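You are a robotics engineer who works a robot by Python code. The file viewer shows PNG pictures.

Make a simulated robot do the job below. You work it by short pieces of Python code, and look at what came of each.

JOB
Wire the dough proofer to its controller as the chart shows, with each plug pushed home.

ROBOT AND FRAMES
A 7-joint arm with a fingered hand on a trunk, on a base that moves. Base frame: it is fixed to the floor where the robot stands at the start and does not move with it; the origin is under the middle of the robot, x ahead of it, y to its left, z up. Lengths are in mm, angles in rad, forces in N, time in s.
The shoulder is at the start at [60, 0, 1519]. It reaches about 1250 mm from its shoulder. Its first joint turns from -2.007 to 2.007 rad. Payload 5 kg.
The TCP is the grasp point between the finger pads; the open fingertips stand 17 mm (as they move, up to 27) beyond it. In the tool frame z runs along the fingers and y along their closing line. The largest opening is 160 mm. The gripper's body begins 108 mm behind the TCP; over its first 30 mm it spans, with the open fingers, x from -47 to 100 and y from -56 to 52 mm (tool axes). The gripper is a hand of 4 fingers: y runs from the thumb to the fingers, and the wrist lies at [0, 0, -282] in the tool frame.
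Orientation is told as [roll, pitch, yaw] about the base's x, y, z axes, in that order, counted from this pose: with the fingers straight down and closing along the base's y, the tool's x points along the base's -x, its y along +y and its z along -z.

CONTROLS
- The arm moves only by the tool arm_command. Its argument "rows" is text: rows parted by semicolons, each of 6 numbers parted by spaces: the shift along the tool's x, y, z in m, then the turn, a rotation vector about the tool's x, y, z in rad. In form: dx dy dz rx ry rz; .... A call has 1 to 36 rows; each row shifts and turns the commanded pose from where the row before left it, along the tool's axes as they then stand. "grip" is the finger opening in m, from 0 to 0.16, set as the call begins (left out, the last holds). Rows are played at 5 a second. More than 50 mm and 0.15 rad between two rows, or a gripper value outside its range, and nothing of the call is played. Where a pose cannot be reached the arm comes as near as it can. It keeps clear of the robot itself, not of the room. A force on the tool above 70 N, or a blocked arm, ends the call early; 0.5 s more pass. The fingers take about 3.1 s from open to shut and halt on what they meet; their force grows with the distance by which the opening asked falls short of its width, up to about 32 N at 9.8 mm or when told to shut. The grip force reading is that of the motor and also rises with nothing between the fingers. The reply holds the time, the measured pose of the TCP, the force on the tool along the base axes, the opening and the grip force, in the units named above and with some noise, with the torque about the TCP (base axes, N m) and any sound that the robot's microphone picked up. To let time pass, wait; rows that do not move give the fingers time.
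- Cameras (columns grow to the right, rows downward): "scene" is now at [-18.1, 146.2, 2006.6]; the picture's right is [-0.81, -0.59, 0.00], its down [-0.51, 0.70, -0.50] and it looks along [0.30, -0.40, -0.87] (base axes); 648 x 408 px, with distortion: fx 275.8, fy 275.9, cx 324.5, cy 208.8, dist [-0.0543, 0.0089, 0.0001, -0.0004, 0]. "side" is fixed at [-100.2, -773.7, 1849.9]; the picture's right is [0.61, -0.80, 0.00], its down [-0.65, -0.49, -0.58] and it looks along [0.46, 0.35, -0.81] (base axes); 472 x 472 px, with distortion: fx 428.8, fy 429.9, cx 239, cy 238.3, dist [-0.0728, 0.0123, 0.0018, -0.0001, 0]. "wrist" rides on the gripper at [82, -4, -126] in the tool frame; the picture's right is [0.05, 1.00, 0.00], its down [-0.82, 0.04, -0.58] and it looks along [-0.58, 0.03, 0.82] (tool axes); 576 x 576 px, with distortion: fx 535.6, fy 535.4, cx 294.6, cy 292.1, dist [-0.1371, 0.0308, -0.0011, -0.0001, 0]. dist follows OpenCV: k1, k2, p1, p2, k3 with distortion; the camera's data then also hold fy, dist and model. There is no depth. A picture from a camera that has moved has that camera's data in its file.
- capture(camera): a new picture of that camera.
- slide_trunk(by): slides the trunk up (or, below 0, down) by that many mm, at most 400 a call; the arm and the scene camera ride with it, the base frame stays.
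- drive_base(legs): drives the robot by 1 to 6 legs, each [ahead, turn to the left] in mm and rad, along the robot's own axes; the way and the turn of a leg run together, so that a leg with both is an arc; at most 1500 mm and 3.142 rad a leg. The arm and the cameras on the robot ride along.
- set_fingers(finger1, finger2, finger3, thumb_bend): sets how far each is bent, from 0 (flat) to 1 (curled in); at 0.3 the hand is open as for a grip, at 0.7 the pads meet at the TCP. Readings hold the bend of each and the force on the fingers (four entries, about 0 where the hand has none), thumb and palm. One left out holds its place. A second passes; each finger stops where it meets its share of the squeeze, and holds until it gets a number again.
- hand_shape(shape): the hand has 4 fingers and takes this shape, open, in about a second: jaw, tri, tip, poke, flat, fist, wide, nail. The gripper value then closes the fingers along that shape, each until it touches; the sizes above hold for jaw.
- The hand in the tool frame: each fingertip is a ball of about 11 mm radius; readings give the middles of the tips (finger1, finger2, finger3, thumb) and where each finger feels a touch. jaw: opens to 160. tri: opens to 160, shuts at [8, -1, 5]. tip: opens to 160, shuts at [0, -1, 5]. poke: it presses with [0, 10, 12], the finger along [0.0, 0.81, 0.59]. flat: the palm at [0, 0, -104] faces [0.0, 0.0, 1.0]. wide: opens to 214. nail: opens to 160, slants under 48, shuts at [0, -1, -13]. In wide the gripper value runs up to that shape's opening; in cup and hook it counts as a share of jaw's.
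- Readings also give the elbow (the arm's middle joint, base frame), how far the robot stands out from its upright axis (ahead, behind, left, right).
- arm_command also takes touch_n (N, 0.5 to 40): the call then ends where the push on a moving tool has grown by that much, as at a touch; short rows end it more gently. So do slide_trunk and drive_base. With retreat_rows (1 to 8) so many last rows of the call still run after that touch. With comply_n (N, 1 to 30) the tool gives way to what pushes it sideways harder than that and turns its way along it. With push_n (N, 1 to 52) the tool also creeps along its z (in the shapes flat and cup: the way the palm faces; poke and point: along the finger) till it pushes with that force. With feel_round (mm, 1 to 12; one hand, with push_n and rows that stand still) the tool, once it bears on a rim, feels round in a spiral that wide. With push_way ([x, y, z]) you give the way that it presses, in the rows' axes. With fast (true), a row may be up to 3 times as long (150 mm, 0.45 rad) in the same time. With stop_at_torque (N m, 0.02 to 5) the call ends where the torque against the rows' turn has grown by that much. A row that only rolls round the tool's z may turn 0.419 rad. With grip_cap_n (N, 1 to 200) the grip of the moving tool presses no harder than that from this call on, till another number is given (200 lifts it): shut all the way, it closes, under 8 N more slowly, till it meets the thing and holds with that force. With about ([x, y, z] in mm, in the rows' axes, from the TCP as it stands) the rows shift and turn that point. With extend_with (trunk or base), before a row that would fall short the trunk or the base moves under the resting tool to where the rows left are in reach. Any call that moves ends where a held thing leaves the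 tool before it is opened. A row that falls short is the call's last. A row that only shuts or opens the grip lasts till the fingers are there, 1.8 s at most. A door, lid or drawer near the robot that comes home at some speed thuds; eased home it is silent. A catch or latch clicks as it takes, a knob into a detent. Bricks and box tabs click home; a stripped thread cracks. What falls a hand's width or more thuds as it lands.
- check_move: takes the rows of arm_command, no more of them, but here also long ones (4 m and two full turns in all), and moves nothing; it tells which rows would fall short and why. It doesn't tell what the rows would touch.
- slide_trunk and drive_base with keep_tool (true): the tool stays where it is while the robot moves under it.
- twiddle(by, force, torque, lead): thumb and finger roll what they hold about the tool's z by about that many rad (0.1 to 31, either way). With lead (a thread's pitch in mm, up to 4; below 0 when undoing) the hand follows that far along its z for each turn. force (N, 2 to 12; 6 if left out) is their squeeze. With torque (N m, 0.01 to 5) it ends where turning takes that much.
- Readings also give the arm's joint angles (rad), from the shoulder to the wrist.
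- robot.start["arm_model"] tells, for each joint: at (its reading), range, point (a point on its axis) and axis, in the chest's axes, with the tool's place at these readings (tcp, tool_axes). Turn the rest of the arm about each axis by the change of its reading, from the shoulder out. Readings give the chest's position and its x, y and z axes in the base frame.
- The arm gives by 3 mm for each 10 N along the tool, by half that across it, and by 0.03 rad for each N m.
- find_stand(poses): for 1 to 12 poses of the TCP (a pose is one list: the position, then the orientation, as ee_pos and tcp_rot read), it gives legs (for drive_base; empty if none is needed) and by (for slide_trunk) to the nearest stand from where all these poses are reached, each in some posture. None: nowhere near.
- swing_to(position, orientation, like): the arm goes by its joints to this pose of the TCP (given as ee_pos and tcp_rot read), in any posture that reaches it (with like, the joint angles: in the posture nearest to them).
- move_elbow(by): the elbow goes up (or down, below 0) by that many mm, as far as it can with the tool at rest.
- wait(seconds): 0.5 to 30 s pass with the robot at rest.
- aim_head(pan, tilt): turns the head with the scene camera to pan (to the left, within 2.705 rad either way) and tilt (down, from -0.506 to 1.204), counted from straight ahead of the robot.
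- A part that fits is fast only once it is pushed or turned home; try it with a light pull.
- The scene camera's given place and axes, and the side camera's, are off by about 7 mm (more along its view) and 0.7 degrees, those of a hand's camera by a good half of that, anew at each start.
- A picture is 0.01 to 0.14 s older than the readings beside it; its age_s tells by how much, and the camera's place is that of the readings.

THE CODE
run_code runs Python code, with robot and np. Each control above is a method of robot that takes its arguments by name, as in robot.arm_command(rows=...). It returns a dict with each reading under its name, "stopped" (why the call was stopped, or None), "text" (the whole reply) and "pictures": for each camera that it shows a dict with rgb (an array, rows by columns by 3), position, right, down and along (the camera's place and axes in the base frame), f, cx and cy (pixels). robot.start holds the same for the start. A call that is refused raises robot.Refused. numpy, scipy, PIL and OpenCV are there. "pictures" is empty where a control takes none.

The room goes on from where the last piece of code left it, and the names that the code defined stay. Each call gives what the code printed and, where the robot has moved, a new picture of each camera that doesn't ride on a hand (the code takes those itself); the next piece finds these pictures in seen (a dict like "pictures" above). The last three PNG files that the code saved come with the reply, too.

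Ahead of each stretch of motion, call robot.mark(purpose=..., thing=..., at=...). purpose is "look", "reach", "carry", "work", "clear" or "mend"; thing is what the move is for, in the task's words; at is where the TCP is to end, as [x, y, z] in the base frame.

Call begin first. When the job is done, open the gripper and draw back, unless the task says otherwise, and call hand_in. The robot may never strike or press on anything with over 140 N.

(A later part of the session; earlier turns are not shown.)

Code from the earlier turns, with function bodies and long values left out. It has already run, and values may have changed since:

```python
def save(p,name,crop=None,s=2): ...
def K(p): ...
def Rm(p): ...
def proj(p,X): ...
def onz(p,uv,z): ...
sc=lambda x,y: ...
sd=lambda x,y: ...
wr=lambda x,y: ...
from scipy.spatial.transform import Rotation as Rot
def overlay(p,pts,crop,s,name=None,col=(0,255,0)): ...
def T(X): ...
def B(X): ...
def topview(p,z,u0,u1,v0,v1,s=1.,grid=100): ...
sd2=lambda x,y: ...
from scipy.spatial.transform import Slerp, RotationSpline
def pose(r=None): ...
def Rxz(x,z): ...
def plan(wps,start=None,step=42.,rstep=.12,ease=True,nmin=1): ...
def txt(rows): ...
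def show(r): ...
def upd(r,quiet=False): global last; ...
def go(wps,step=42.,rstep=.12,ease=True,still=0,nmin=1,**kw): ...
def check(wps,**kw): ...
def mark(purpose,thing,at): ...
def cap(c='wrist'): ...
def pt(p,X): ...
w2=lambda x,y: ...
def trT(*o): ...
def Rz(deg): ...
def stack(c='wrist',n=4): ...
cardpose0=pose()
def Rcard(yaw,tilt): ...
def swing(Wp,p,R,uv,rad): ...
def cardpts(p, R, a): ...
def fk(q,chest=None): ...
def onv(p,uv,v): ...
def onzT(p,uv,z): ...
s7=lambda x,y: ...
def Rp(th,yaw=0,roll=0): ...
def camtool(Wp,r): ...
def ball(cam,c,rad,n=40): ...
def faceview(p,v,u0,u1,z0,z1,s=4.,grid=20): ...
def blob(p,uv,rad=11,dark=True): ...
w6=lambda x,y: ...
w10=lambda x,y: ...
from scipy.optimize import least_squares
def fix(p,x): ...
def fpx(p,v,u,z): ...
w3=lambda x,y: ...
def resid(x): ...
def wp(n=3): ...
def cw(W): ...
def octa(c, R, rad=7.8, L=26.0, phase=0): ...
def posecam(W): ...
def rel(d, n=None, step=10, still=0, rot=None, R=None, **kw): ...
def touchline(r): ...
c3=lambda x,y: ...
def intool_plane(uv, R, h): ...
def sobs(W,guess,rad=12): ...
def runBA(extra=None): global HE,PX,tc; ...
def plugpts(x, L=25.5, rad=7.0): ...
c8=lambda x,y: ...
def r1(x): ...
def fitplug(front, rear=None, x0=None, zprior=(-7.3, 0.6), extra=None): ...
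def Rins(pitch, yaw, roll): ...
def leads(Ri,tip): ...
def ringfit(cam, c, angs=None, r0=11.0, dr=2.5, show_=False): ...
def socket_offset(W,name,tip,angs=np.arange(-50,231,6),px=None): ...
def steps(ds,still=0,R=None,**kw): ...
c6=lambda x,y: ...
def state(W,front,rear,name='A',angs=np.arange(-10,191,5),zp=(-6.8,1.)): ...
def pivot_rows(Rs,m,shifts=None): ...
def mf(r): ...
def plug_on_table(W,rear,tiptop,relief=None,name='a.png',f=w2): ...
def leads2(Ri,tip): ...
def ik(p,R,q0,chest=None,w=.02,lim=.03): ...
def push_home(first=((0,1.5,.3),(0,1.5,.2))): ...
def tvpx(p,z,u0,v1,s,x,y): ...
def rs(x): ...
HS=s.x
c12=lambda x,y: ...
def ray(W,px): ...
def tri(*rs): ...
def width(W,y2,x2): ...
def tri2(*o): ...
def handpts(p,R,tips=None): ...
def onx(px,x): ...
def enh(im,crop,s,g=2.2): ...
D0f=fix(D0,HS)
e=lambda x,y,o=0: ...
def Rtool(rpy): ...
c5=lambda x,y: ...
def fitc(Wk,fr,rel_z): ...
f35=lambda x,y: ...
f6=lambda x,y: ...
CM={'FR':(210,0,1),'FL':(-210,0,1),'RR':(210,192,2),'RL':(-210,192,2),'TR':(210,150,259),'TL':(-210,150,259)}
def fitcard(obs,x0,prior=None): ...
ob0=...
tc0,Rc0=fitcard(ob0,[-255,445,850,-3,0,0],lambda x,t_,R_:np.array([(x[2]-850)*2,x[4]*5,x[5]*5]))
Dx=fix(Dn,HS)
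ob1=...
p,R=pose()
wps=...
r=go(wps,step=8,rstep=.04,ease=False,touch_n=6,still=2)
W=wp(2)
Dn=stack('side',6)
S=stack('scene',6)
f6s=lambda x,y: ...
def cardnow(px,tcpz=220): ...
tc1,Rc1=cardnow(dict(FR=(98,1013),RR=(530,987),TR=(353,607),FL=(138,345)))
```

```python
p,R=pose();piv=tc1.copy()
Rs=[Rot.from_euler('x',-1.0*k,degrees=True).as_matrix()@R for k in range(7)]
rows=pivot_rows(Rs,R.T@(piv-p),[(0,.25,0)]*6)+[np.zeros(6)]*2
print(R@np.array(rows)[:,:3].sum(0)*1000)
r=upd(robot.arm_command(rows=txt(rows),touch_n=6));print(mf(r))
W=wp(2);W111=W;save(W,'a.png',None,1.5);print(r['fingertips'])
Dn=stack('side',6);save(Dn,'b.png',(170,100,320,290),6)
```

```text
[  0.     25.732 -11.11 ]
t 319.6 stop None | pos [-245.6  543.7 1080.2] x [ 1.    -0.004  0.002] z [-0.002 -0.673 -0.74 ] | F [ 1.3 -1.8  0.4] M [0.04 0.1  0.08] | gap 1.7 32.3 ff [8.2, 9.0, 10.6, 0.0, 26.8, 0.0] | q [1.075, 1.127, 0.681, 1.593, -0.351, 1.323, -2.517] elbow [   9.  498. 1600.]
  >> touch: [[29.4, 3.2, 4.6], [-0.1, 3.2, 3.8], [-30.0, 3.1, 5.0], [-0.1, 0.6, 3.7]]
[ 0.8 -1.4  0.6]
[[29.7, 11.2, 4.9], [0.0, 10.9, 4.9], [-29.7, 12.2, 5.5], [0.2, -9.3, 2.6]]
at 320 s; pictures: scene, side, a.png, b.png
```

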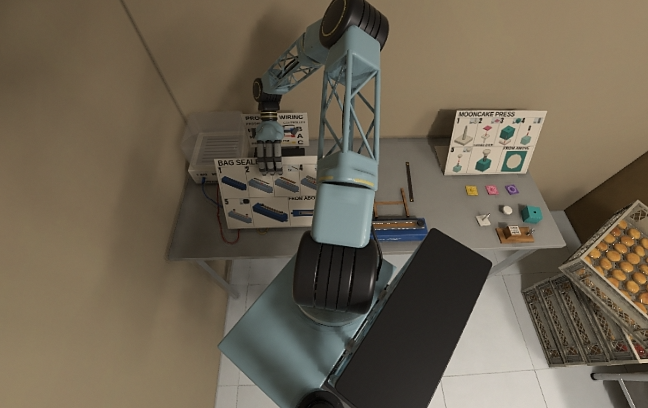

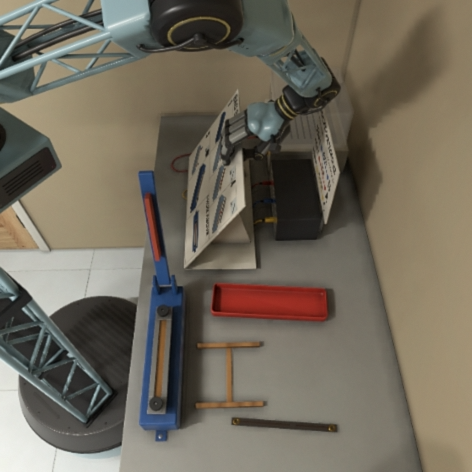

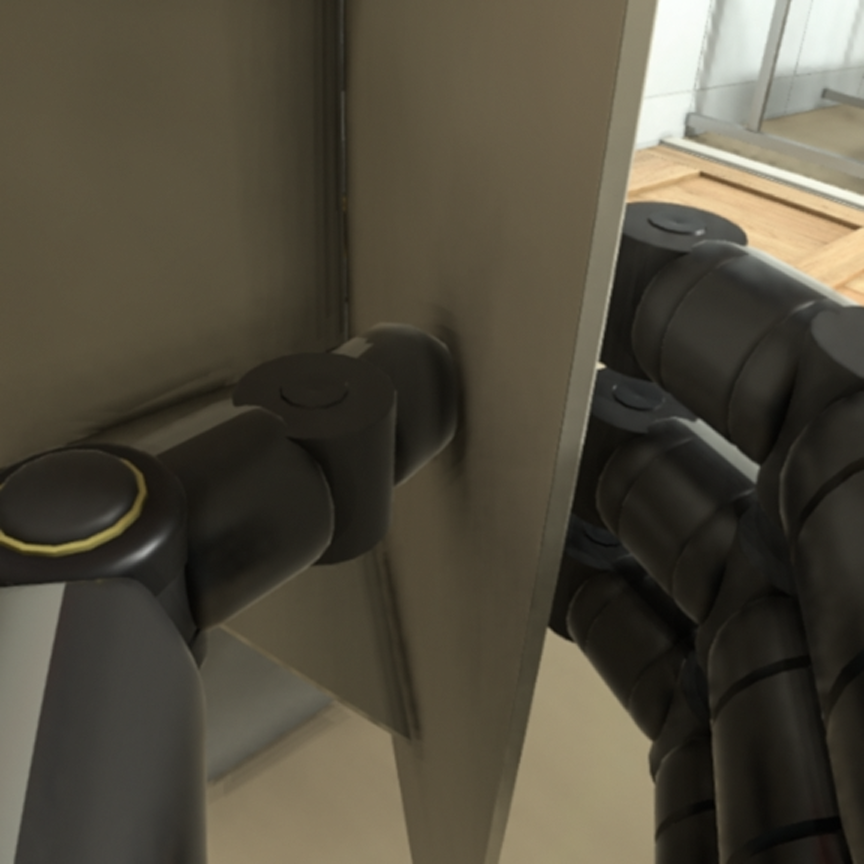

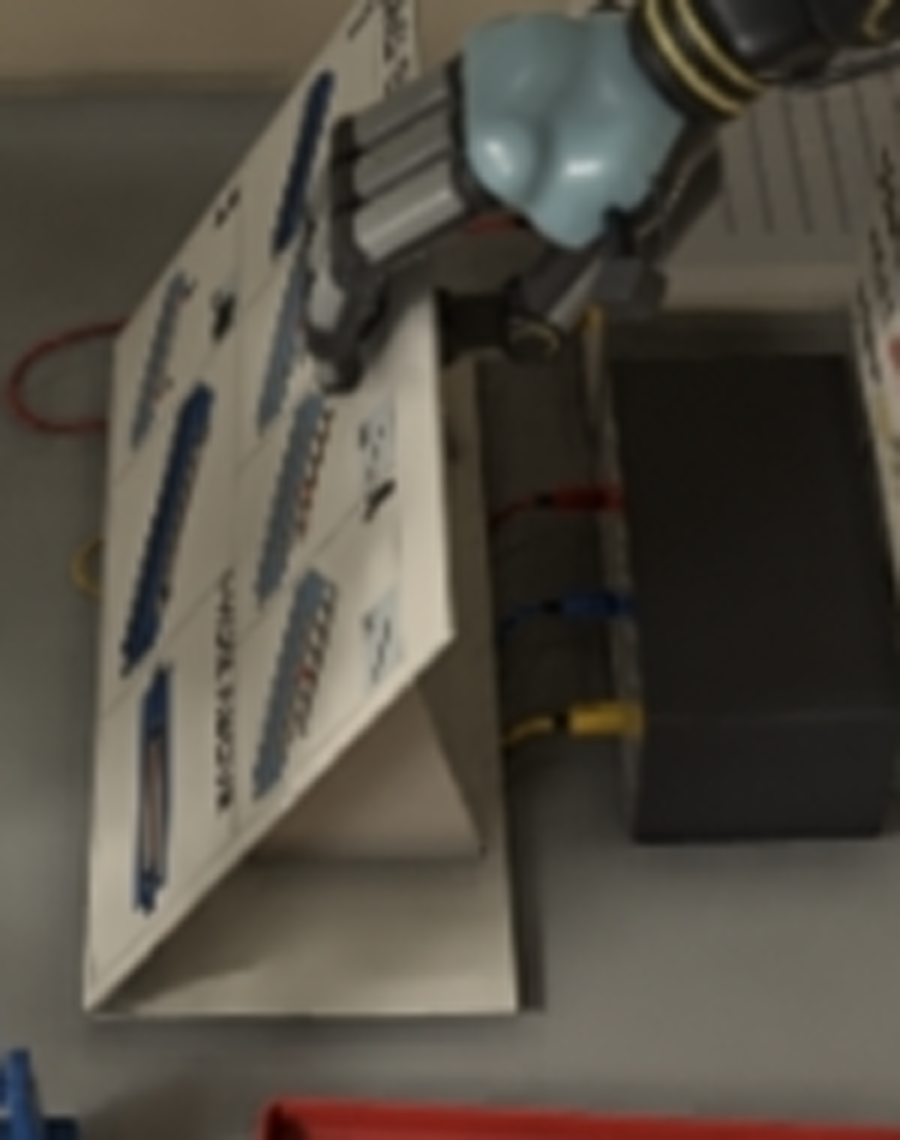

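```python
tc1,Rc1=cardnow(dict(FR=(86,1013),RR=(519,1013),TR=(452,634),FL=(116,340)))
```

```text
fit [-246.1  404.5  866.6    0.7   -2.5   -0.2] res 1.1
FR [-36. 407. 868.] moved 32.0
FL [-456.  402.  867.] moved 53.0
RR [-38. 599. 861.] moved 28.0
RL [-458.  594.  860.] moved 51.0
TR [ -39.  568. 1119.] moved 19.0
TL [-459.  563. 1119.] moved 41.0
base centre [  2. -38.  13.] 40.0
mass centre [  2. -35.  13.] 37.0
box centre [  2. -33.  12.] 35.0
tcp in card [  2.718 129.877 219.333]
at 320 s; pictures: none, as the robot has not moved
```

```python
p,R=pose()
r=go([(p+[-1,-2,7],Rcard(-1.2,42)),(p+[-2,-4,13],Rcard(-2,42))],step=4,rstep=.02,ease=False,still=2);print(mf(r))
Dn=stack('side',6);save(Dn,'b.png',(170,100,320,290),6)
```

```text
t 321.2 stop None | pos [-247.8  540.6 1093.4] x [ 0.999 -0.032 -0.   ] z [-0.022 -0.669 -0.743] | F [ 0.7 -0.9 -2.1] M [0.01 0.01 0.04] | gap 1.3 31.9 ff [8.1, 8.4, 9.7, 0.0, 27.2, 0.0] | q [1.087, 1.103, 0.689, 1.616, -0.332, 1.311, -2.499] elbow [  11.  495. 1611.]
  >> touch: [[29.8, 2.7, 4.3], [0.0, 3.0, 3.5], [-29.7, 3.1, 4.8], [-0.4, -0.3, 3.9]]
[ 0.1 -0.6 -2.7]
at 321 s; pictures: scene, side, b.png
```

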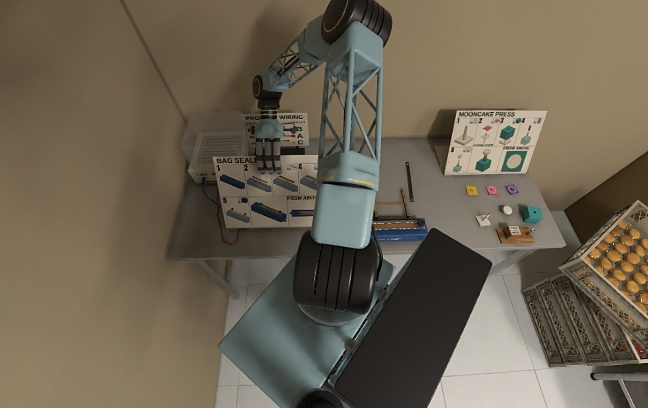

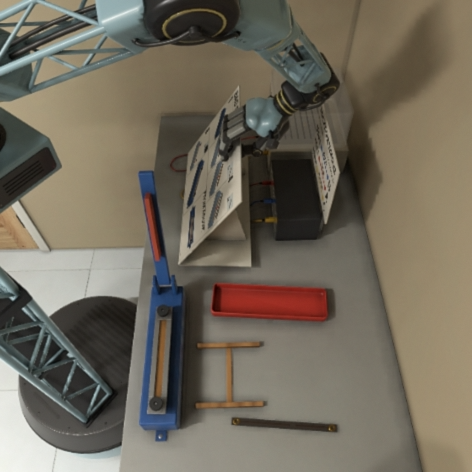

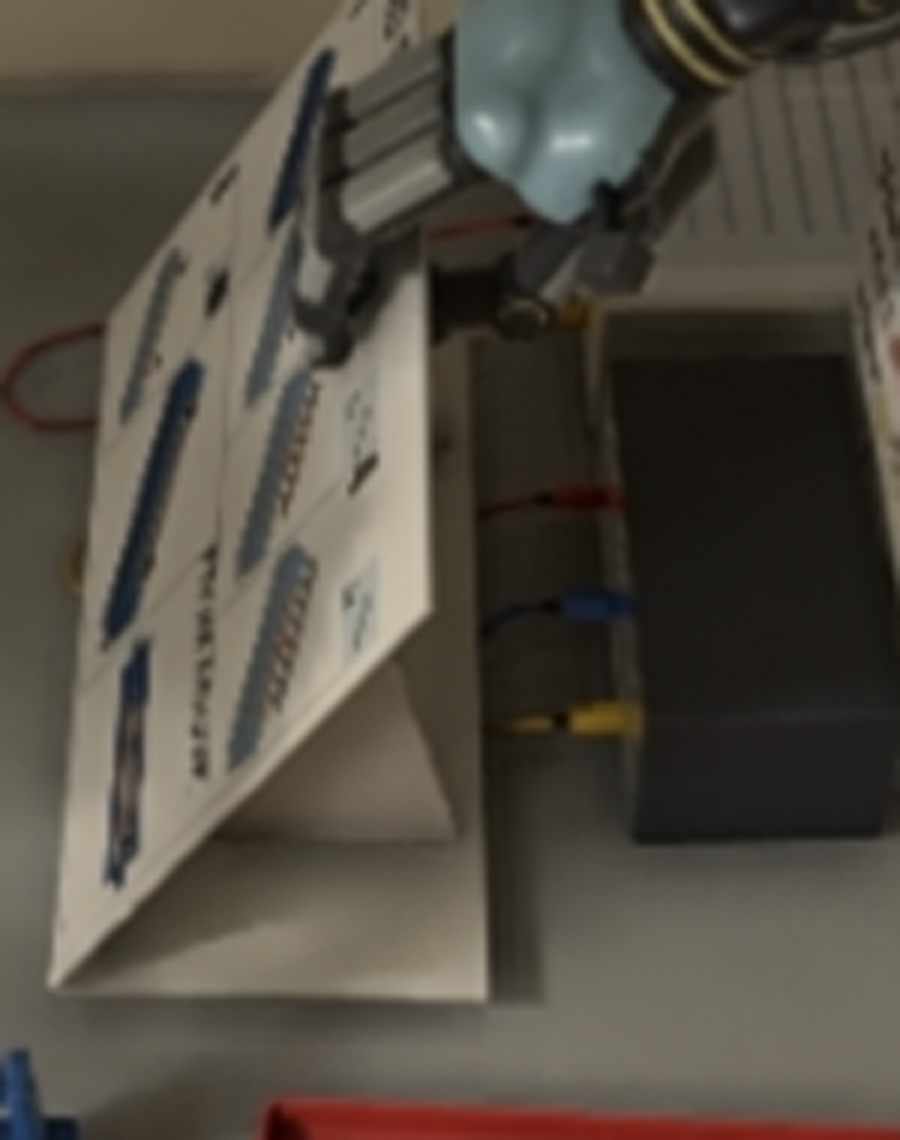

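```python
tc1,Rc1=cardnow(dict(FR=(50,991),RR=(488,1000),TR=(431,609),FL=(107,317)))
```

```text
fit [-248.1  395.6  883.1   -0.6   -3.7   -0.5] res 1.04
FR [-38. 394. 886.] moved 53.0
FL [-458.  398.  882.] moved 63.0
RR [-36. 585. 874.] moved 46.0
RL [-456.  589.  871.] moved 58.0
TR [ -39.  560. 1134.] moved 34.0
TL [-459.  564. 1130.] moved 44.0
base centre [  2. -47.  27.] 54.0
mass centre [  2. -42.  27.] 50.0
box centre [  1. -39.  27.] 47.0
tcp in card [  0.658 131.027 219.294]
at 321 s; pictures: none, as the robot has not moved
```

```python
p,R=pose();pc,Rh=Rc1.T@(p-tc1),Rc1.T@R
def tcpfor(t_,yaw,tilt):
    R_=Rot.from_euler('zxy',[yaw,tilt,0],degrees=True).as_matrix();return np.array(t_,float)+R_@pc,R_@Rh
wA=tcpfor((-250,417,872),-1,4);wB=tcpfor((-250,417.5,857),-1,4);print(wA[0],wB[0])
r=go([wA,wB],step=6,rstep=.035,ease=False,touch_n=6,still=2);print(mf(r))
Dn=stack('side',6);save(Dn,'b.png',(170,100,320,290),6)
```

```text
[-247.055  532.38  1099.897] [-247.055  532.88  1084.897]
t 323.4 stop None | pos [-247.1  530.9 1085.8] x [ 0.999 -0.042 -0.013] z [-0.035 -0.564 -0.825] | F [-0.8 -1.4 -0.9] M [-0.03  0.12  0.15] | gap 1.2 31.3 ff [7.6, 8.4, 12.0, 0.0, 26.9, 0.0] | q [1.107, 1.035, 0.688, 1.738, -0.377, 1.134, -2.466] elbow [  16.  481. 1639.]
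  >> touch: [[29.6, 2.7, 3.8], [-0.5, 2.5, 4.9], [-30.5, 3.3, 4.9], [-0.6, 0.0, 3.4]]
[-0.4 -1.7  0.2]
at 323 s; pictures: scene, side, b.png
```

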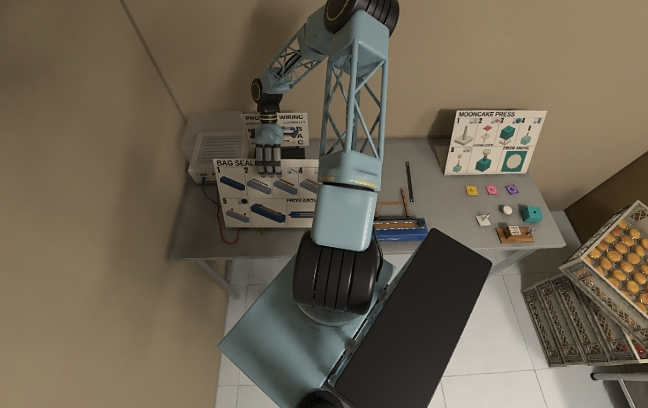

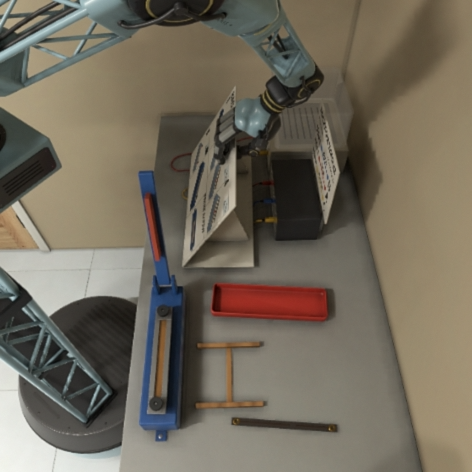

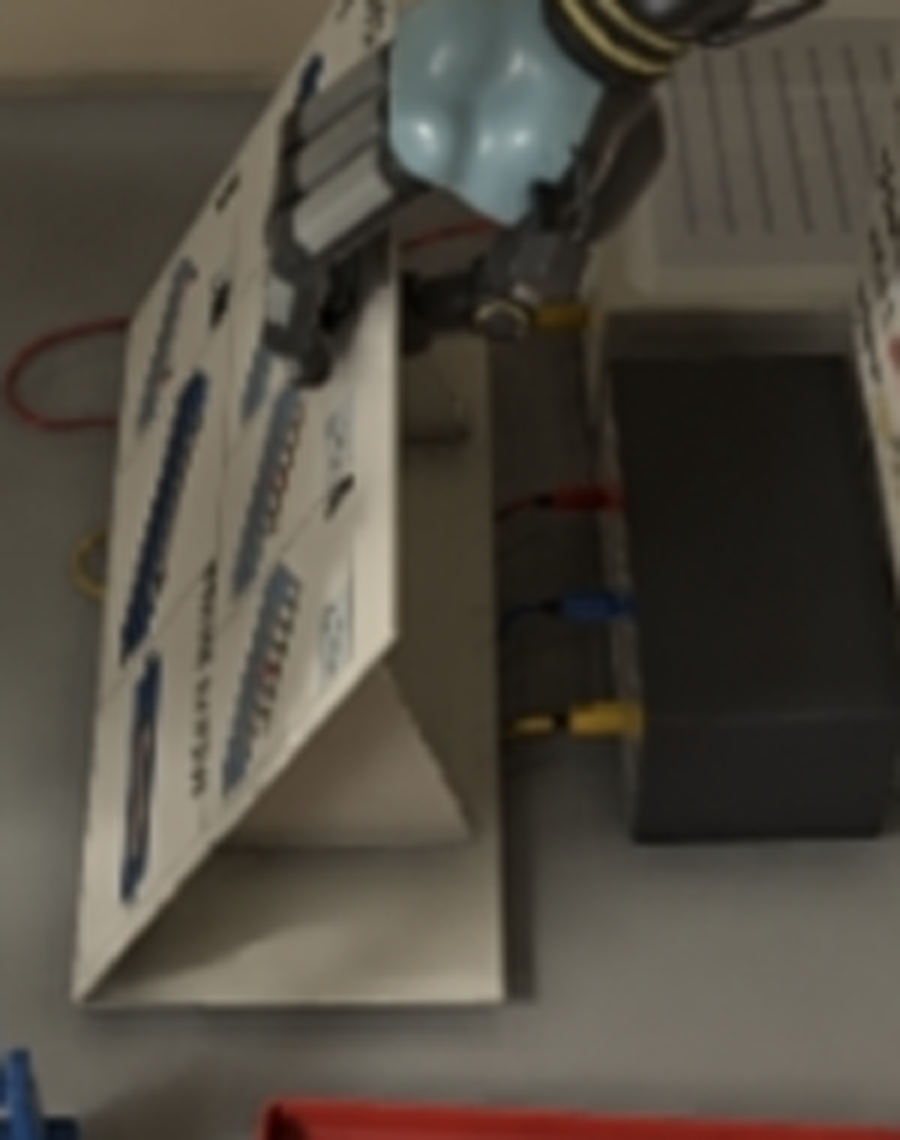

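```python
tc1,Rc1=cardnow(dict(FR=(75,1002),RR=(505,1002),TR=(398,634),FL=(127,325)))
```

```text
fit [-254.8  404.5  865.2   -1.     0.6    1. ] res 1.06
FR [-45. 401. 862.] moved 34.0
FL [-465.  408.  870.] moved 48.0
RR [-42. 593. 865.] moved 35.0
RL [-461.  600.  873.] moved 49.0
TR [ -38.  548. 1122.] moved 37.0
TL [-458.  555. 1129.] moved 51.0
base centre [ -4. -38.  16.] 42.0
mass centre [ -2. -39.  16.] 42.0
box centre [ -2. -39.  16.] 43.0
tcp in card [  1.547 128.599 219.428]
at 323 s; pictures: none, as the robot has not moved
```

```python
mark('clear','bag sealer card',(-245,570,1140))
r=upd(robot.arm_command(rows=txt(np.zeros((3,6))),grip=0.04));print(r['fingertips'])
Dn=stack('side',6);save(Dn,'b.png',(170,100,320,290),6)
W=wp(2);W112=W;save(W,'a.png',None,1.5)
S=stack('scene',6);save(S,'c.png',(170,110,390,270),5)
```

```text
t 325.4 stop None | pos [-246.8  530.9 1085. ] x [ 0.999 -0.042 -0.013] z [-0.035 -0.564 -0.825] | F [0.5 1.3 0.2] M [ 0.   -0.04  0.  ] | gap 40.5 0.1 ff [0.0, 0.0, 0.0, 0.0, 0.0, 0.1] | q [1.107, 1.037, 0.688, 1.737, -0.377, 1.134, -2.466] elbow [  17.  481. 1642.]
[[30.2, 29.7, 6.2], [0.1, 30.9, 6.5], [-29.6, 31.5, 6.7], [-0.4, -32.8, 3.7]]
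at 325 s; pictures: scene, side, b.png, a.png, c.png
```

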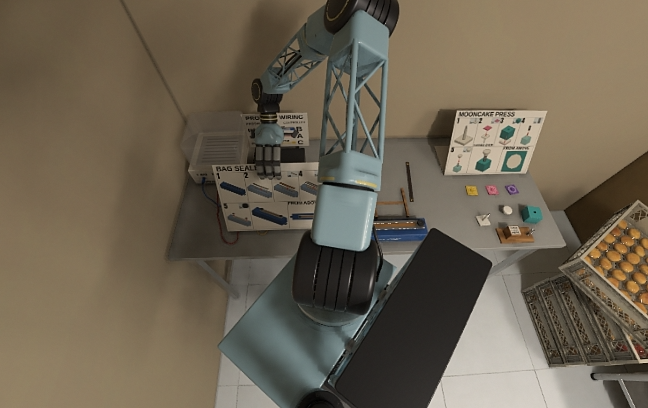

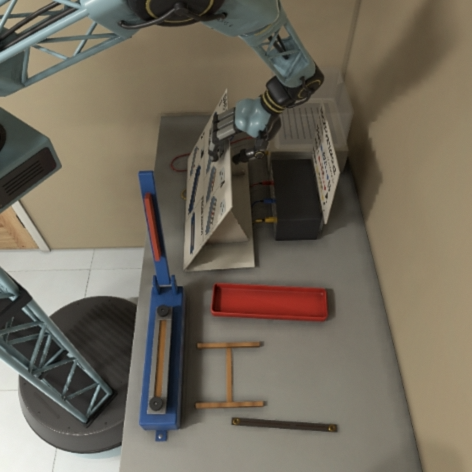

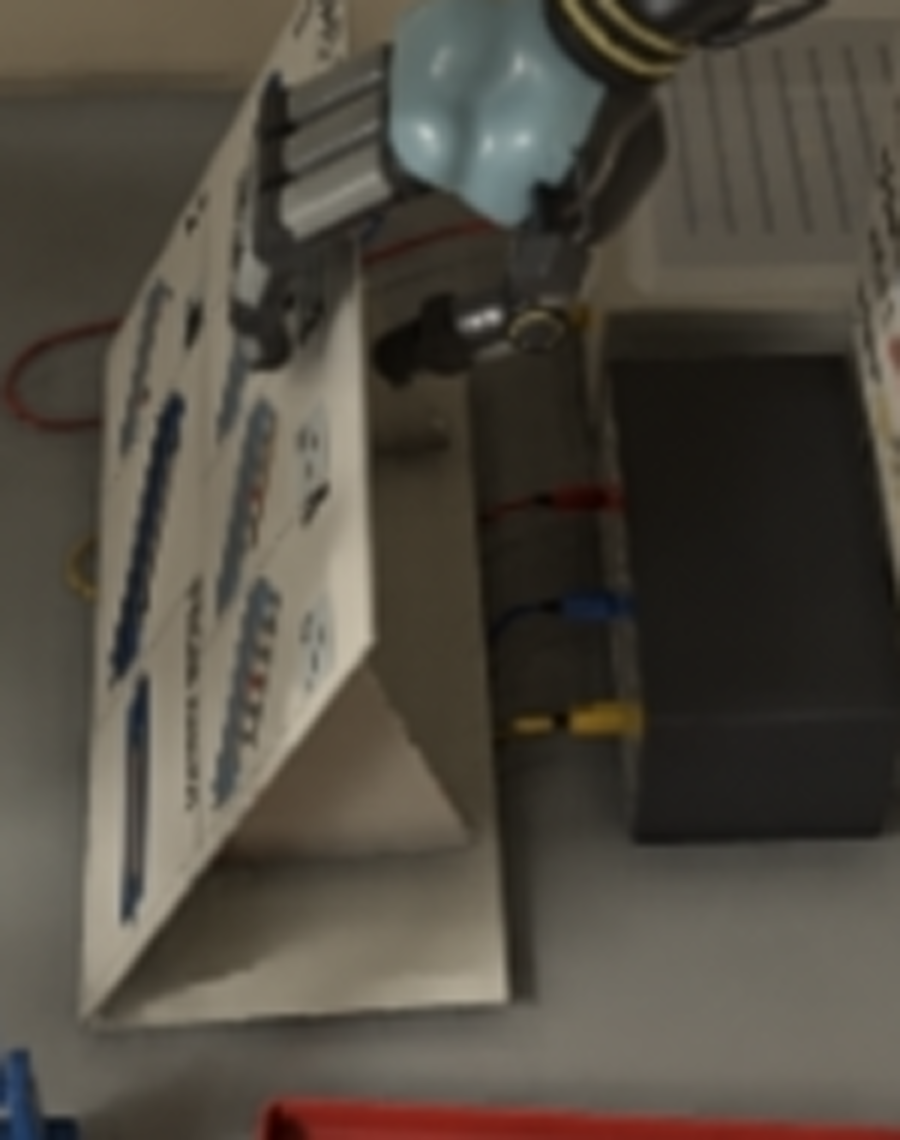

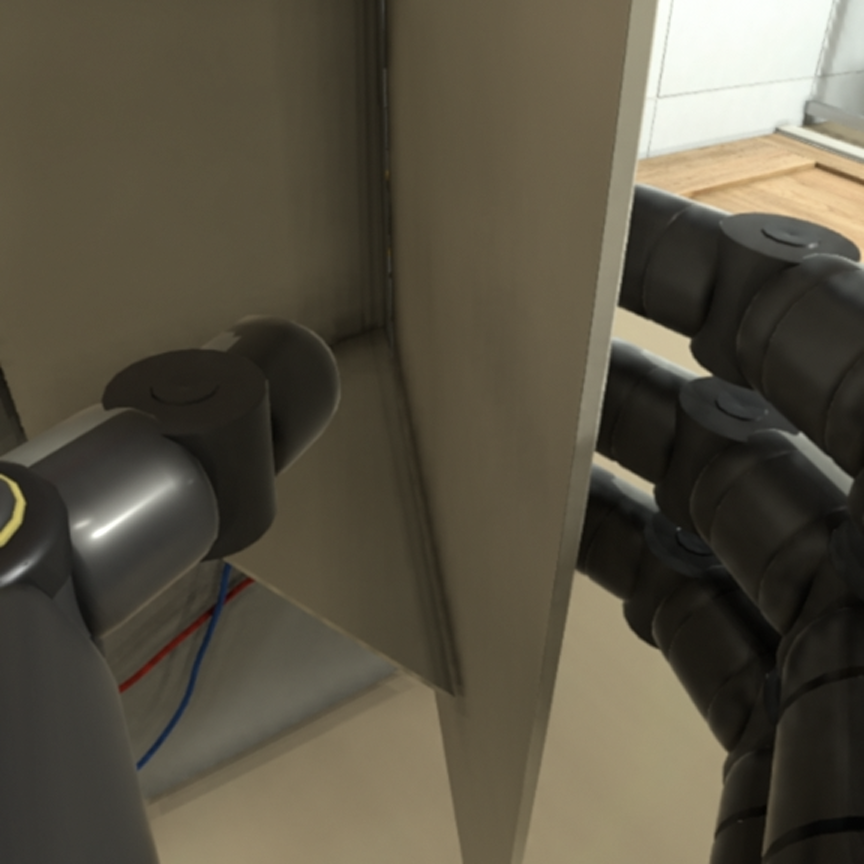

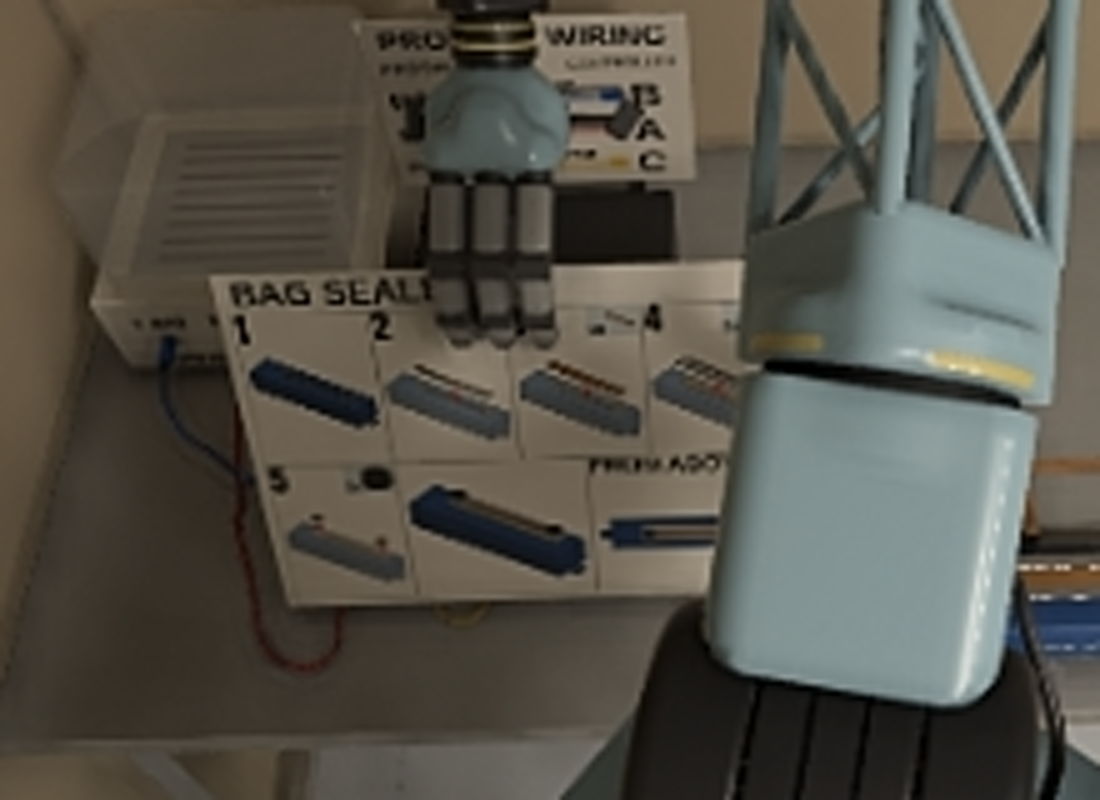

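```python
f5=lambda x,y:(170+(x+.5)/5-.5,110+(y+.5)/5-.5)
# scene camera correction from fixed landmarks (side-camera frame)
LM=[((92,302),(-649,657,949)),((169,339),(-597.5,655,897)),((696,179),(-112,780,955)),((684,14),(-112,790,1142))]
for q,X in LM: print(np.array(f5(*q))-np.ravel(pt(S,np.array(X,float))))
def report(t_,R_):
    for k in CM:
        a,b=tc0+Rc0@np.array(CM[k],float),t_+R_@np.array(CM[k],float);print(k,b.round(0),'moved',np.linalg.norm(a-b).round(0))
    for n,c in[('front centre',(0,0,0)),('base centre',(0,96,0)),('mass centre',(0,90,80)),('box centre',(0,96,130)),('face centre',(0,75,130))]:
        e_=t_+R_@np.array(c,float)-tc0-Rc0@np.array(c,float);print(n,e_.round(0),np.linalg.norm(e_).round(0))
Dx=fix(Dn,HS)
ob=[(Dx,k,f6s(*q),1) for k,q in dict(FR=(80,1027),RR=(508,1002),TR=(375,638),FL=(107,350)).items()]
t_,R_=fitcard(ob,[-250,400,857,0,4,0],lambda x,t_,R_:np.array([((t_+R_@np.array([210,0,0]))[2]-851)*.7,x[5]*.3]));report(t_,R_)
print('scene check',[np.array(f5(*q))-np.ravel(pt(S,t_+R_@np.array(CM[k],float))) for k,q in dict(TL=(211,276),FL=(288,607)).items()])
```

```text
[-0.264  1.231]
[-0.606  1.656]
[-0.047  2.701]
[-0.212  3.766]
fit [-249.1  399.5  853.9    1.     3.     0.8] res 0.96
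FR [-39. 403. 852.] moved 30.0
FL [-459.  396.  858.] moved 57.0
RR [-42. 595. 863.] moved 33.0
RL [-462.  587.  869.] moved 59.0
TR [ -38.  539. 1118.] moved 45.0
TL [-458.  532. 1123.] moved 72.0
front centre [  4. -43.   4.] 43.0
base centre [ -2. -43.   9.] 44.0
mass centre [ -0. -47.   9.] 48.0
box centre [  0. -50.   9.] 51.0
face centre [  1. -50.   8.] 51.0
scene check [array([-0.907,  0.785]), array([-1.885,  1.513])]
at 325 s; pictures: none, as the robot has not moved
```

```python
tc2,Rc3=t_,R_
p,R=pose();Rn=Rp(15,0,0)
mark('mend','bag sealer card, foot slid out on the cords',(-325,372,890))
wps=[(p-R[:,2]*45+[0,-4,0],R),(p-R[:,2]*82+[0,-6,0],R),((-270,490,1185),Slerp([0,1],Rot.from_matrix([R,Rn]))(.35).as_matrix()),((-315,385,1120),Slerp([0,1],Rot.from_matrix([R,Rn]))(.8).as_matrix()),((-325,355,980),Rn),((-325,360,892),Rn)]
rows,PP,RR=plan(wps,None,36,.12)
nrm=Rc3@np.array([0,-np.cos(np.radians(30)),np.sin(np.radians(30))]);slp=Rc3@np.array([0,.5,.866])
def clr(X):
    s_=(X-tc2)@slp;n_=(X-tc2)@nrm
    return np.hypot(n_,max(s_-300,0))
for q_,m_ in zip(PP,RR):
    print(q_.round(0),[int(clr(q_+m_@np.array(t,float))) for t in[(30,31,6),(-30,31,6),(0,-33,4),(0,-55,-15),(0,-80,-45),(-30,65,-45),(-47,0,-112)]])
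check(wps+[((-325,398,890),Rn)])
```

```text
[-246.  537. 1095.] [20, 17, 44, 68, 98, 54, 94]
[-245.  549. 1117.] [19, 16, 46, 71, 105, 71, 119]
[-244.  570. 1149.] [40, 40, 59, 88, 126, 101, 156]
[-245.  568. 1161.] [51, 51, 60, 89, 127, 112, 166]
[-249.  556. 1170.] [62, 58, 54, 81, 119, 119, 168]
[-254.  538. 1177.] [75, 65, 47, 70, 107, 126, 168]
[-261.  518. 1182.] [90, 74, 44, 61, 94, 133, 167]
[-267.  498. 1185.] [105, 83, 49, 58, 86, 140, 167]
[-273.  482. 1185.] [117, 89, 56, 60, 82, 144, 168]
[-280.  465. 1181.] [129, 94, 66, 65, 80, 147, 167]
[-287.  448. 1174.] [140, 100, 78, 73, 83, 149, 165]
[-295.  431. 1165.] [149, 106, 91, 86, 90, 150, 164]
[-303.  414. 1153.] [156, 111, 102, 100, 102, 152, 163]
[-309.  400. 1139.] [160, 114, 112, 112, 117, 153, 163]
[-314.  388. 1124.] [161, 114, 119, 122, 130, 152, 164]
[-317.  378. 1105.] [158, 111, 121, 127, 138, 148, 162]
[-321.  368. 1074.] [150, 103, 118, 126, 140, 140, 156]
[-323.  360. 1036.] [138, 91, 110, 120, 137, 127, 150]
[-325.  356.  998.] [121, 76, 99, 111, 131, 110, 140]
[-325.  355.  963.] [105, 60, 85, 98, 119, 94, 127]
[-325.  356.  930.] [88, 44, 69, 82, 103, 77, 111]
[-325.  358.  904.] [75, 30, 55, 68, 89, 64, 97]
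[-325.  360.  892.] [68, 23, 48, 62, 82, 57, 90]
23 every row is in reach
fingertips at the last pose, as now bent (base frame): [[509.0, -68.0, 876.0], [528.0, -90.0, 883.0], [546.0, -112.0, 891.0], [478.0, -130.0, 885.0]]
at 325 s; pictures: scene, side
```

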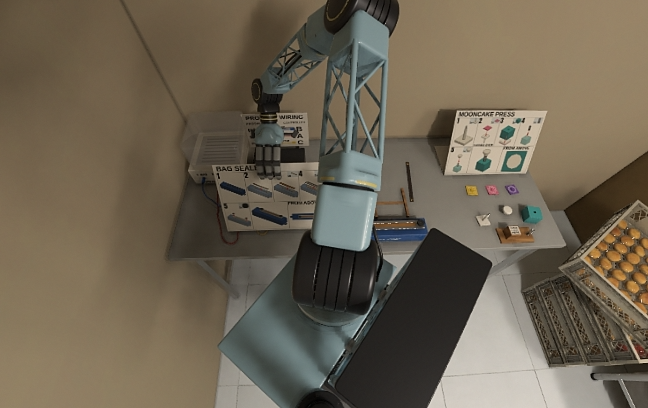

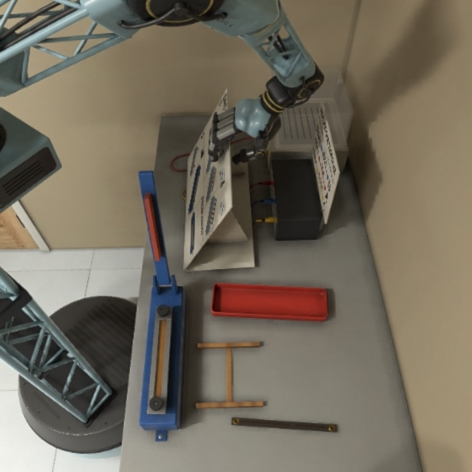

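```python
import inspect
print(pose())
for w in wps: print(w)
print(check(wps))
Dn=stack('side',4);save(Dn,'b.png',(100,50,420,350),3)
```

```text
(array([-246.773,  530.852, 1085.   ]), array([[ 0.999, -0.028, -0.035],
       [-0.042, -0.825, -0.564],
       [-0.013,  0.565, -0.825]]))
(array([-245.212,  552.217, 1122.137]), array([[ 0.999, -0.028, -0.035],
       [-0.042, -0.825, -0.564],
       [-0.013,  0.565, -0.825]]))
(array([-243.929,  571.073, 1152.672]), array([[ 0.999, -0.028, -0.035],
       [-0.042, -0.825, -0.564],
       [-0.013,  0.565, -0.825]]))
((-270, 490, 1185), array([[ 0.832, -0.525, -0.182],
       [-0.555, -0.778, -0.295],
       [ 0.013,  0.347, -0.938]]))
((-315, 385, 1120), array([[ 0.288, -0.951, -0.116],
       [-0.947, -0.301,  0.112],
       [-0.141,  0.078, -0.987]]))
((-325, 355, 980), array([[ 0.   , -1.   ,  0.   ],
       [-0.966,  0.   ,  0.259],
       [-0.259,  0.   , -0.966]]))
((-325, 360, 892), array([[ 0.   , -1.   ,  0.   ],
       [-0.966,  0.   ,  0.259],
       [-0.259,  0.   , -0.966]]))
21 every row is in reach
fingertips at the last pose, as now bent (base frame): [[485.0, -39.0, 877.0], [504.0, -60.0, 885.0], [522.0, -83.0, 893.0], [454.0, -100.0, 887.0]]
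None
at 325 s; pictures: scene, side, b.png
```

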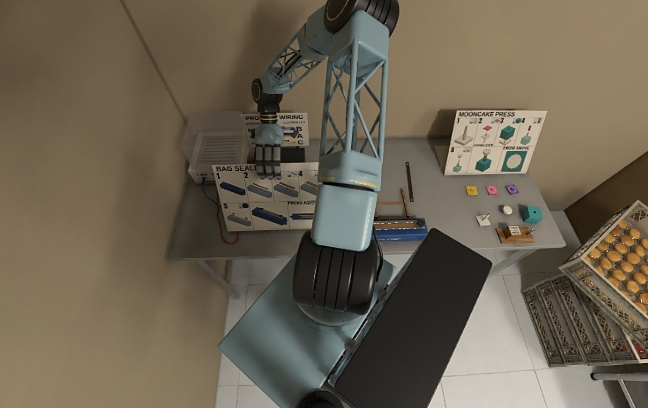

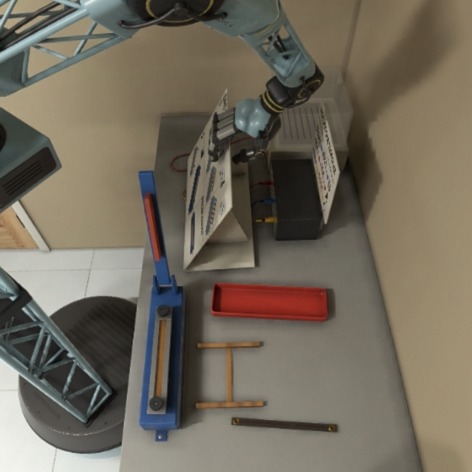

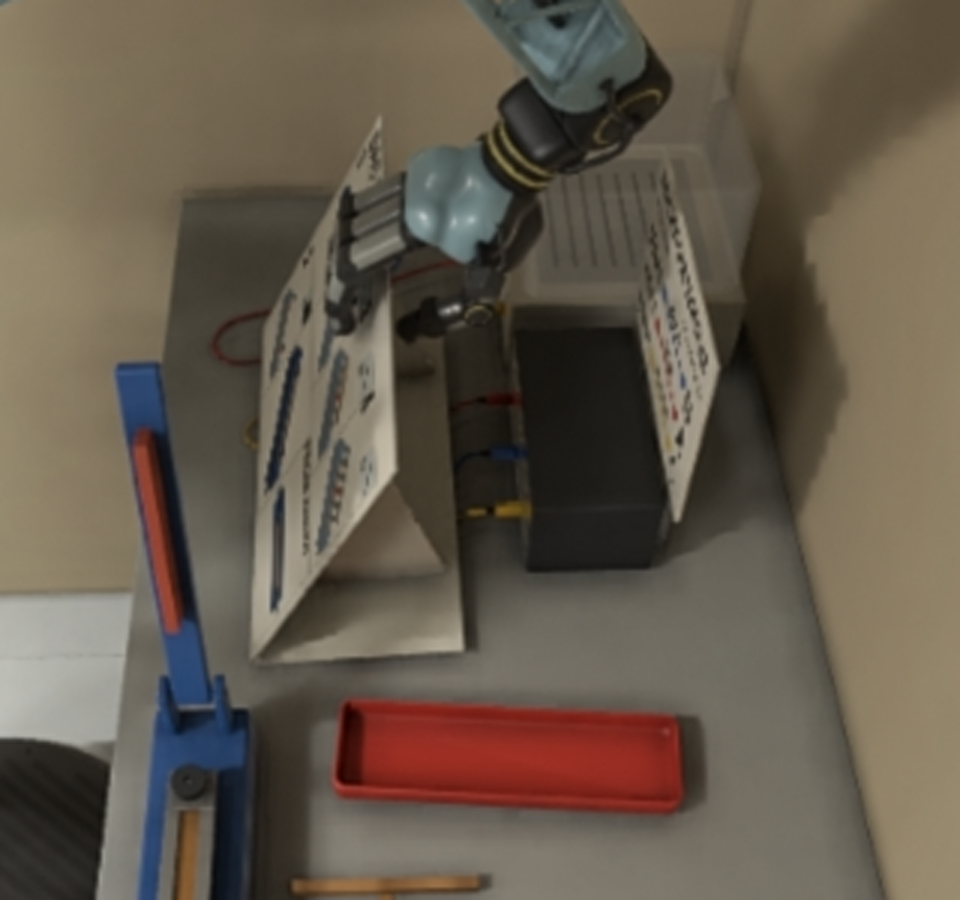

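```python
mark('mend','bag sealer card: nudge it back toward its place',(-325,360,892))
r=go(wps,step=36);print(r['text'][:900]);print(pose())
W=wp(2);save(W,'a.png')
Dn=stack('side',4);save(Dn,'b.png',(100,50,420,350),3)
```

```text
t 330.7 stop None | pos [-325.2  359.9  889.7] x [ 0.001 -0.965 -0.261] z [-0.     0.261 -0.965] | F [ 0.5 -0.2  0.2] M [-0.01 -0.    0.01] | gap 40.5 0.1 ff [0.0, 0.1, 0.0, 0.0, 0.0, 0.0] | q [-0.063, 1.079, -0.115, 2.351, 0.239, -0.459, -0.881] elbow [-423.  304. 1614.]
time: 330.7
ee_pos: [478.8, -77.6, 889.7]
tcp_rot: [0.0, -0.264, -0.894]
ft_force: [-0.5, -0.1, 0.2]
ft_torque: [0.01, 0.01, 0.01]
finger_gap: 40.5
finger_force: 0.1
shape: jaw
bend: [0.6, 0.6, 0.6, 0.6]
finger forces: [0.0, 0.1, 0.0, 0.0, 0.0, 0.0]
fingertips: [[30.2, 29.7, 6.2], [0.1, 30.9, 6.5], [-29.6, 31.5, 6.7], [-0.4, -32.8, 3.7]]
joint angles: [-0.063, 1.079, -0.115, 2.351, 0.239, -0.459, -0.881]
elbow: [519.9, 26.9, 1614.5]
joints allow a turn about the tool's z of: [5.585, -3.84]
trunk travel left (down, up): [-772.0, 218.0]
robot x, y, heading: [-0.2, -2.3, -0.001]
stands out: [592.0, 310.0, 350.0, 350.0]
chest position: [-0.5, 0.9, 1415.5]
chest axes: [[1.0, 0.0031, -0.0003], [-0.0031, 1.0, -0.0001], [0.0003, 0.0001, 1.0]]
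head pan, tilt: [-0.941, 1.045]
stops so far: 1, the hardest at 75 N
(array([-325.151,  359.928,  889.7  ]), array([[ 0.001, -1.   , -0.   ],
       [-0.965, -0.001,  0.261],
       [-0.261,  0.   , -0.965]]))
at 331 s; pictures: scene, side, a.png, b.png
```

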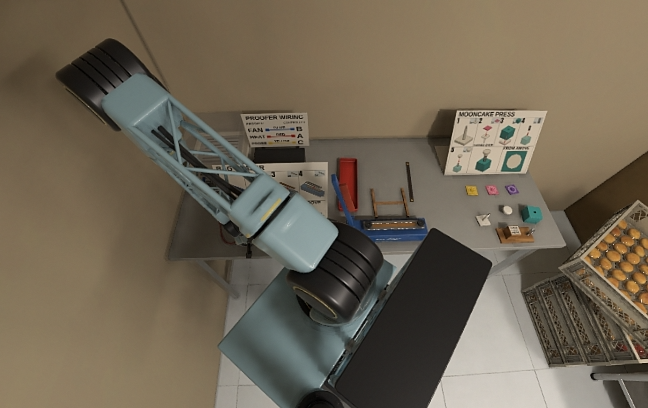

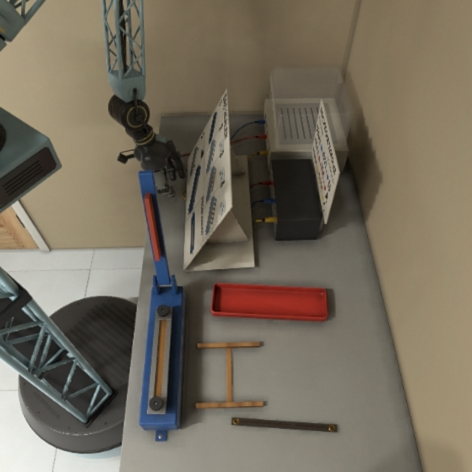

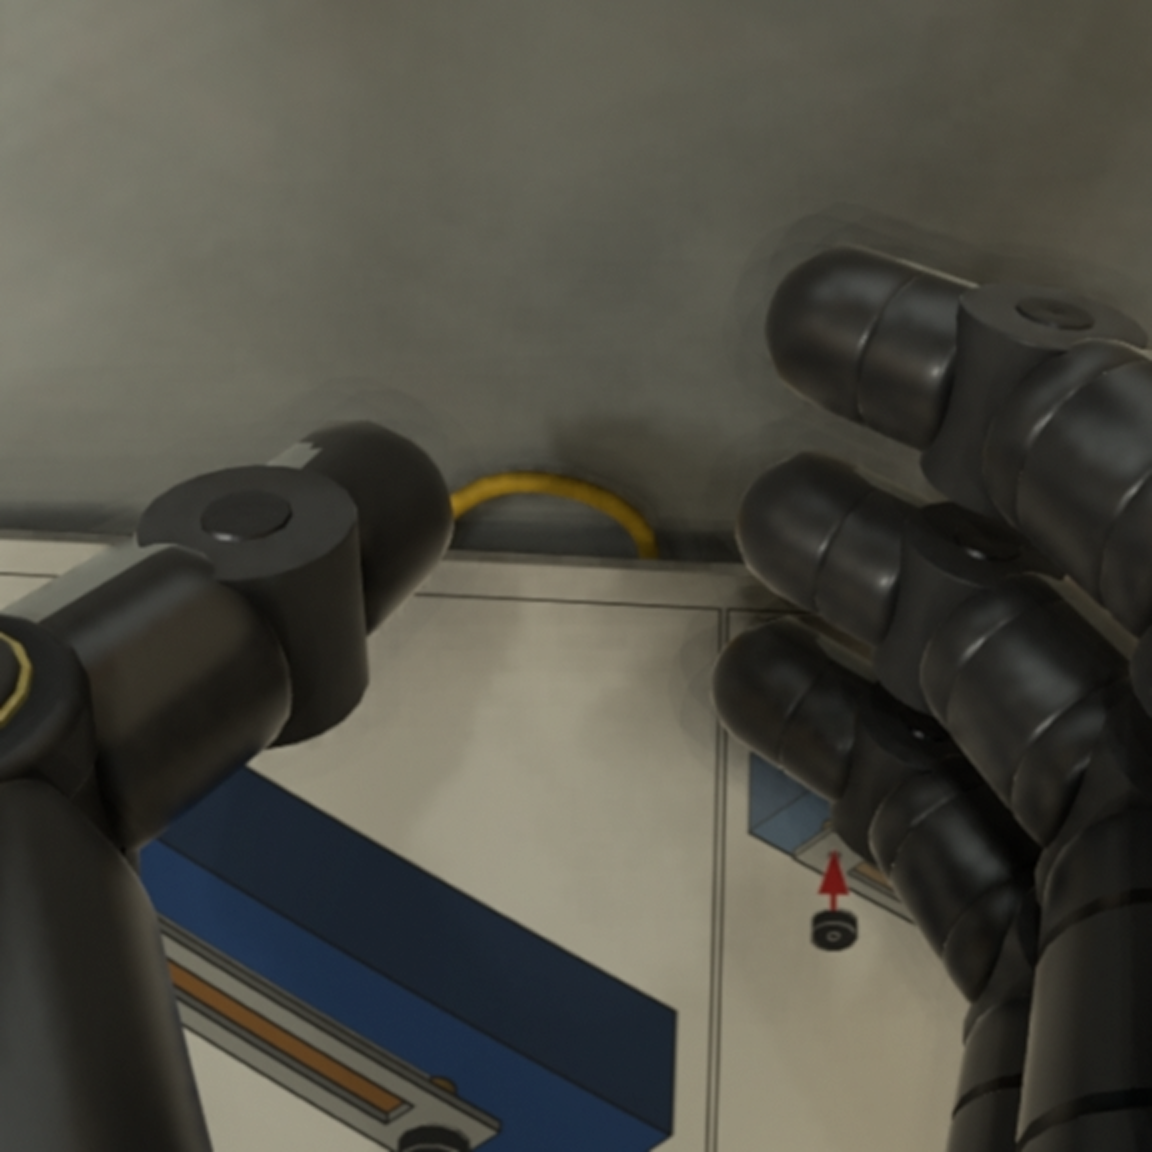

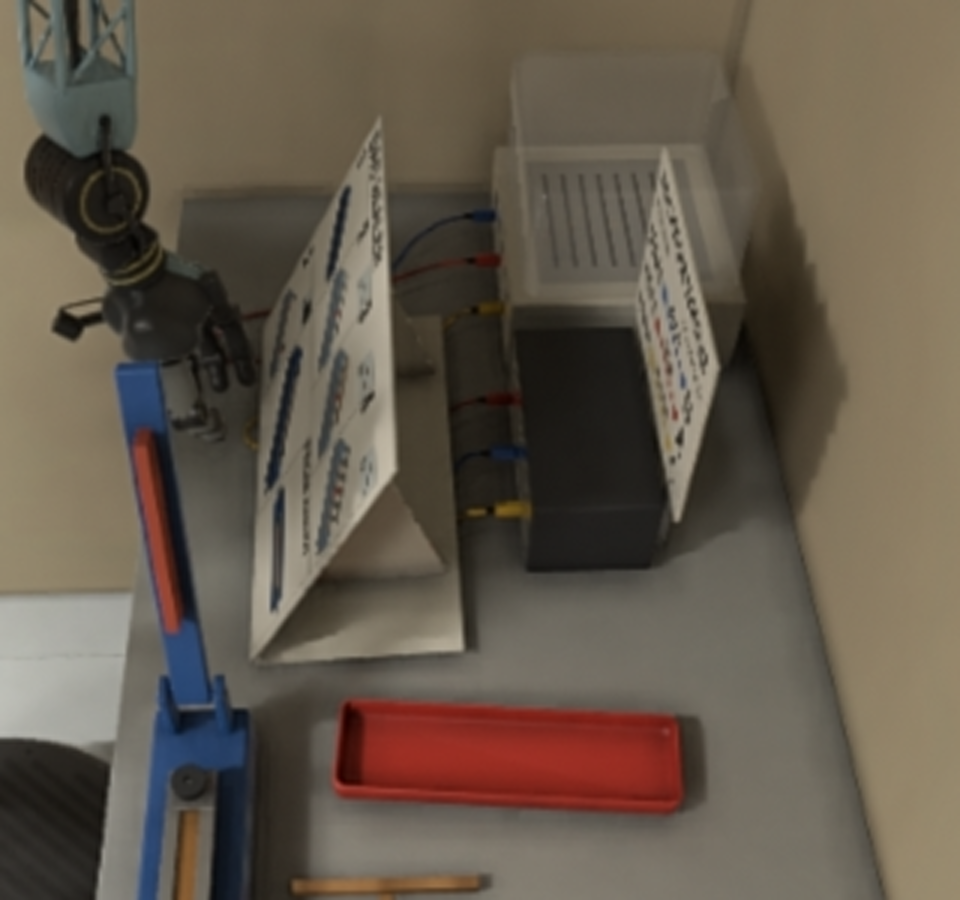

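```python
mark('mend','bag sealer card: nudge it back toward its place',(-325,394,890))
r=steps([(0,4.25,0)]*8,still=2,touch_n=6);print(r['text'][:600]);print(pose())
W=wp(2);save(W,'a.png')
Dn=stack('side',6);save(Dn,'b.png',(170,100,320,290),6)
```

```text
t 332.9 stop stopped in row 9: the force on the tool changed by as much as was asked; the commanded pose now lies on the row's line, as far along as the tool got | pos [-323.8  388.5  891.1] x [ 0.011 -0.966 -0.259] z [-0.006  0.259 -0.966] | F [-0.  -2.1  0.9] M [0.08 0.04 0.05] | gap 39.9 0.0 ff [0.0, 0.1, 2.6, 0.0, 0.0, 0.0] | q [-0.023, 1.07, -0.131, 2.316, 0.194, -0.426, -0.897] elbow [-409.  317. 1619.]
  >> touch: [-, -, [-36.6, 28.7, 18.9], -]
time: 332.9
ee_pos: [495.6, -100.7, 891.1]
tcp_rot: [0.003, -0.262, -0.884]
ft_force: [-1.3, 1.7, 0.9]
ft_torque: [-0.04, -0.08, 0.05]
finger_gap: 39.9
finger_force: 0.0
shape: jaw
bend: [0.6, 0.6, 0.6, 0.6]
finger forces: [0.0, 0.1, 2.6, 0.0, 0.0, 0.0]
fingertips: [[30.2, 29.7, 6.2], [0.1, 30.9, 6.5], [-30.1, 30.2, 7.7], [-0.4, -32.8, 3.7]]
touch: [-, -, [-36.6, 28.7, 18.9], -]
joint angles: [-0.023, 1.07, -0.131, 2.316, 0.194, -0.426, -0.897]
elbow: [517.5, 7.9, 1619.1]
joints allow a turn about the tool's z of: [5.585, -3.84]
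trunk travel left (down, up): [-771.0, 219.0]
robot x, y, heading
(array([-323.819,  388.46 ,  891.1  ]), array([[ 0.011, -1.   , -0.006],
       [-0.966, -0.012,  0.259],
       [-0.259,  0.003, -0.966]]))
at 333 s; pictures: scene, side, a.png, b.png
```

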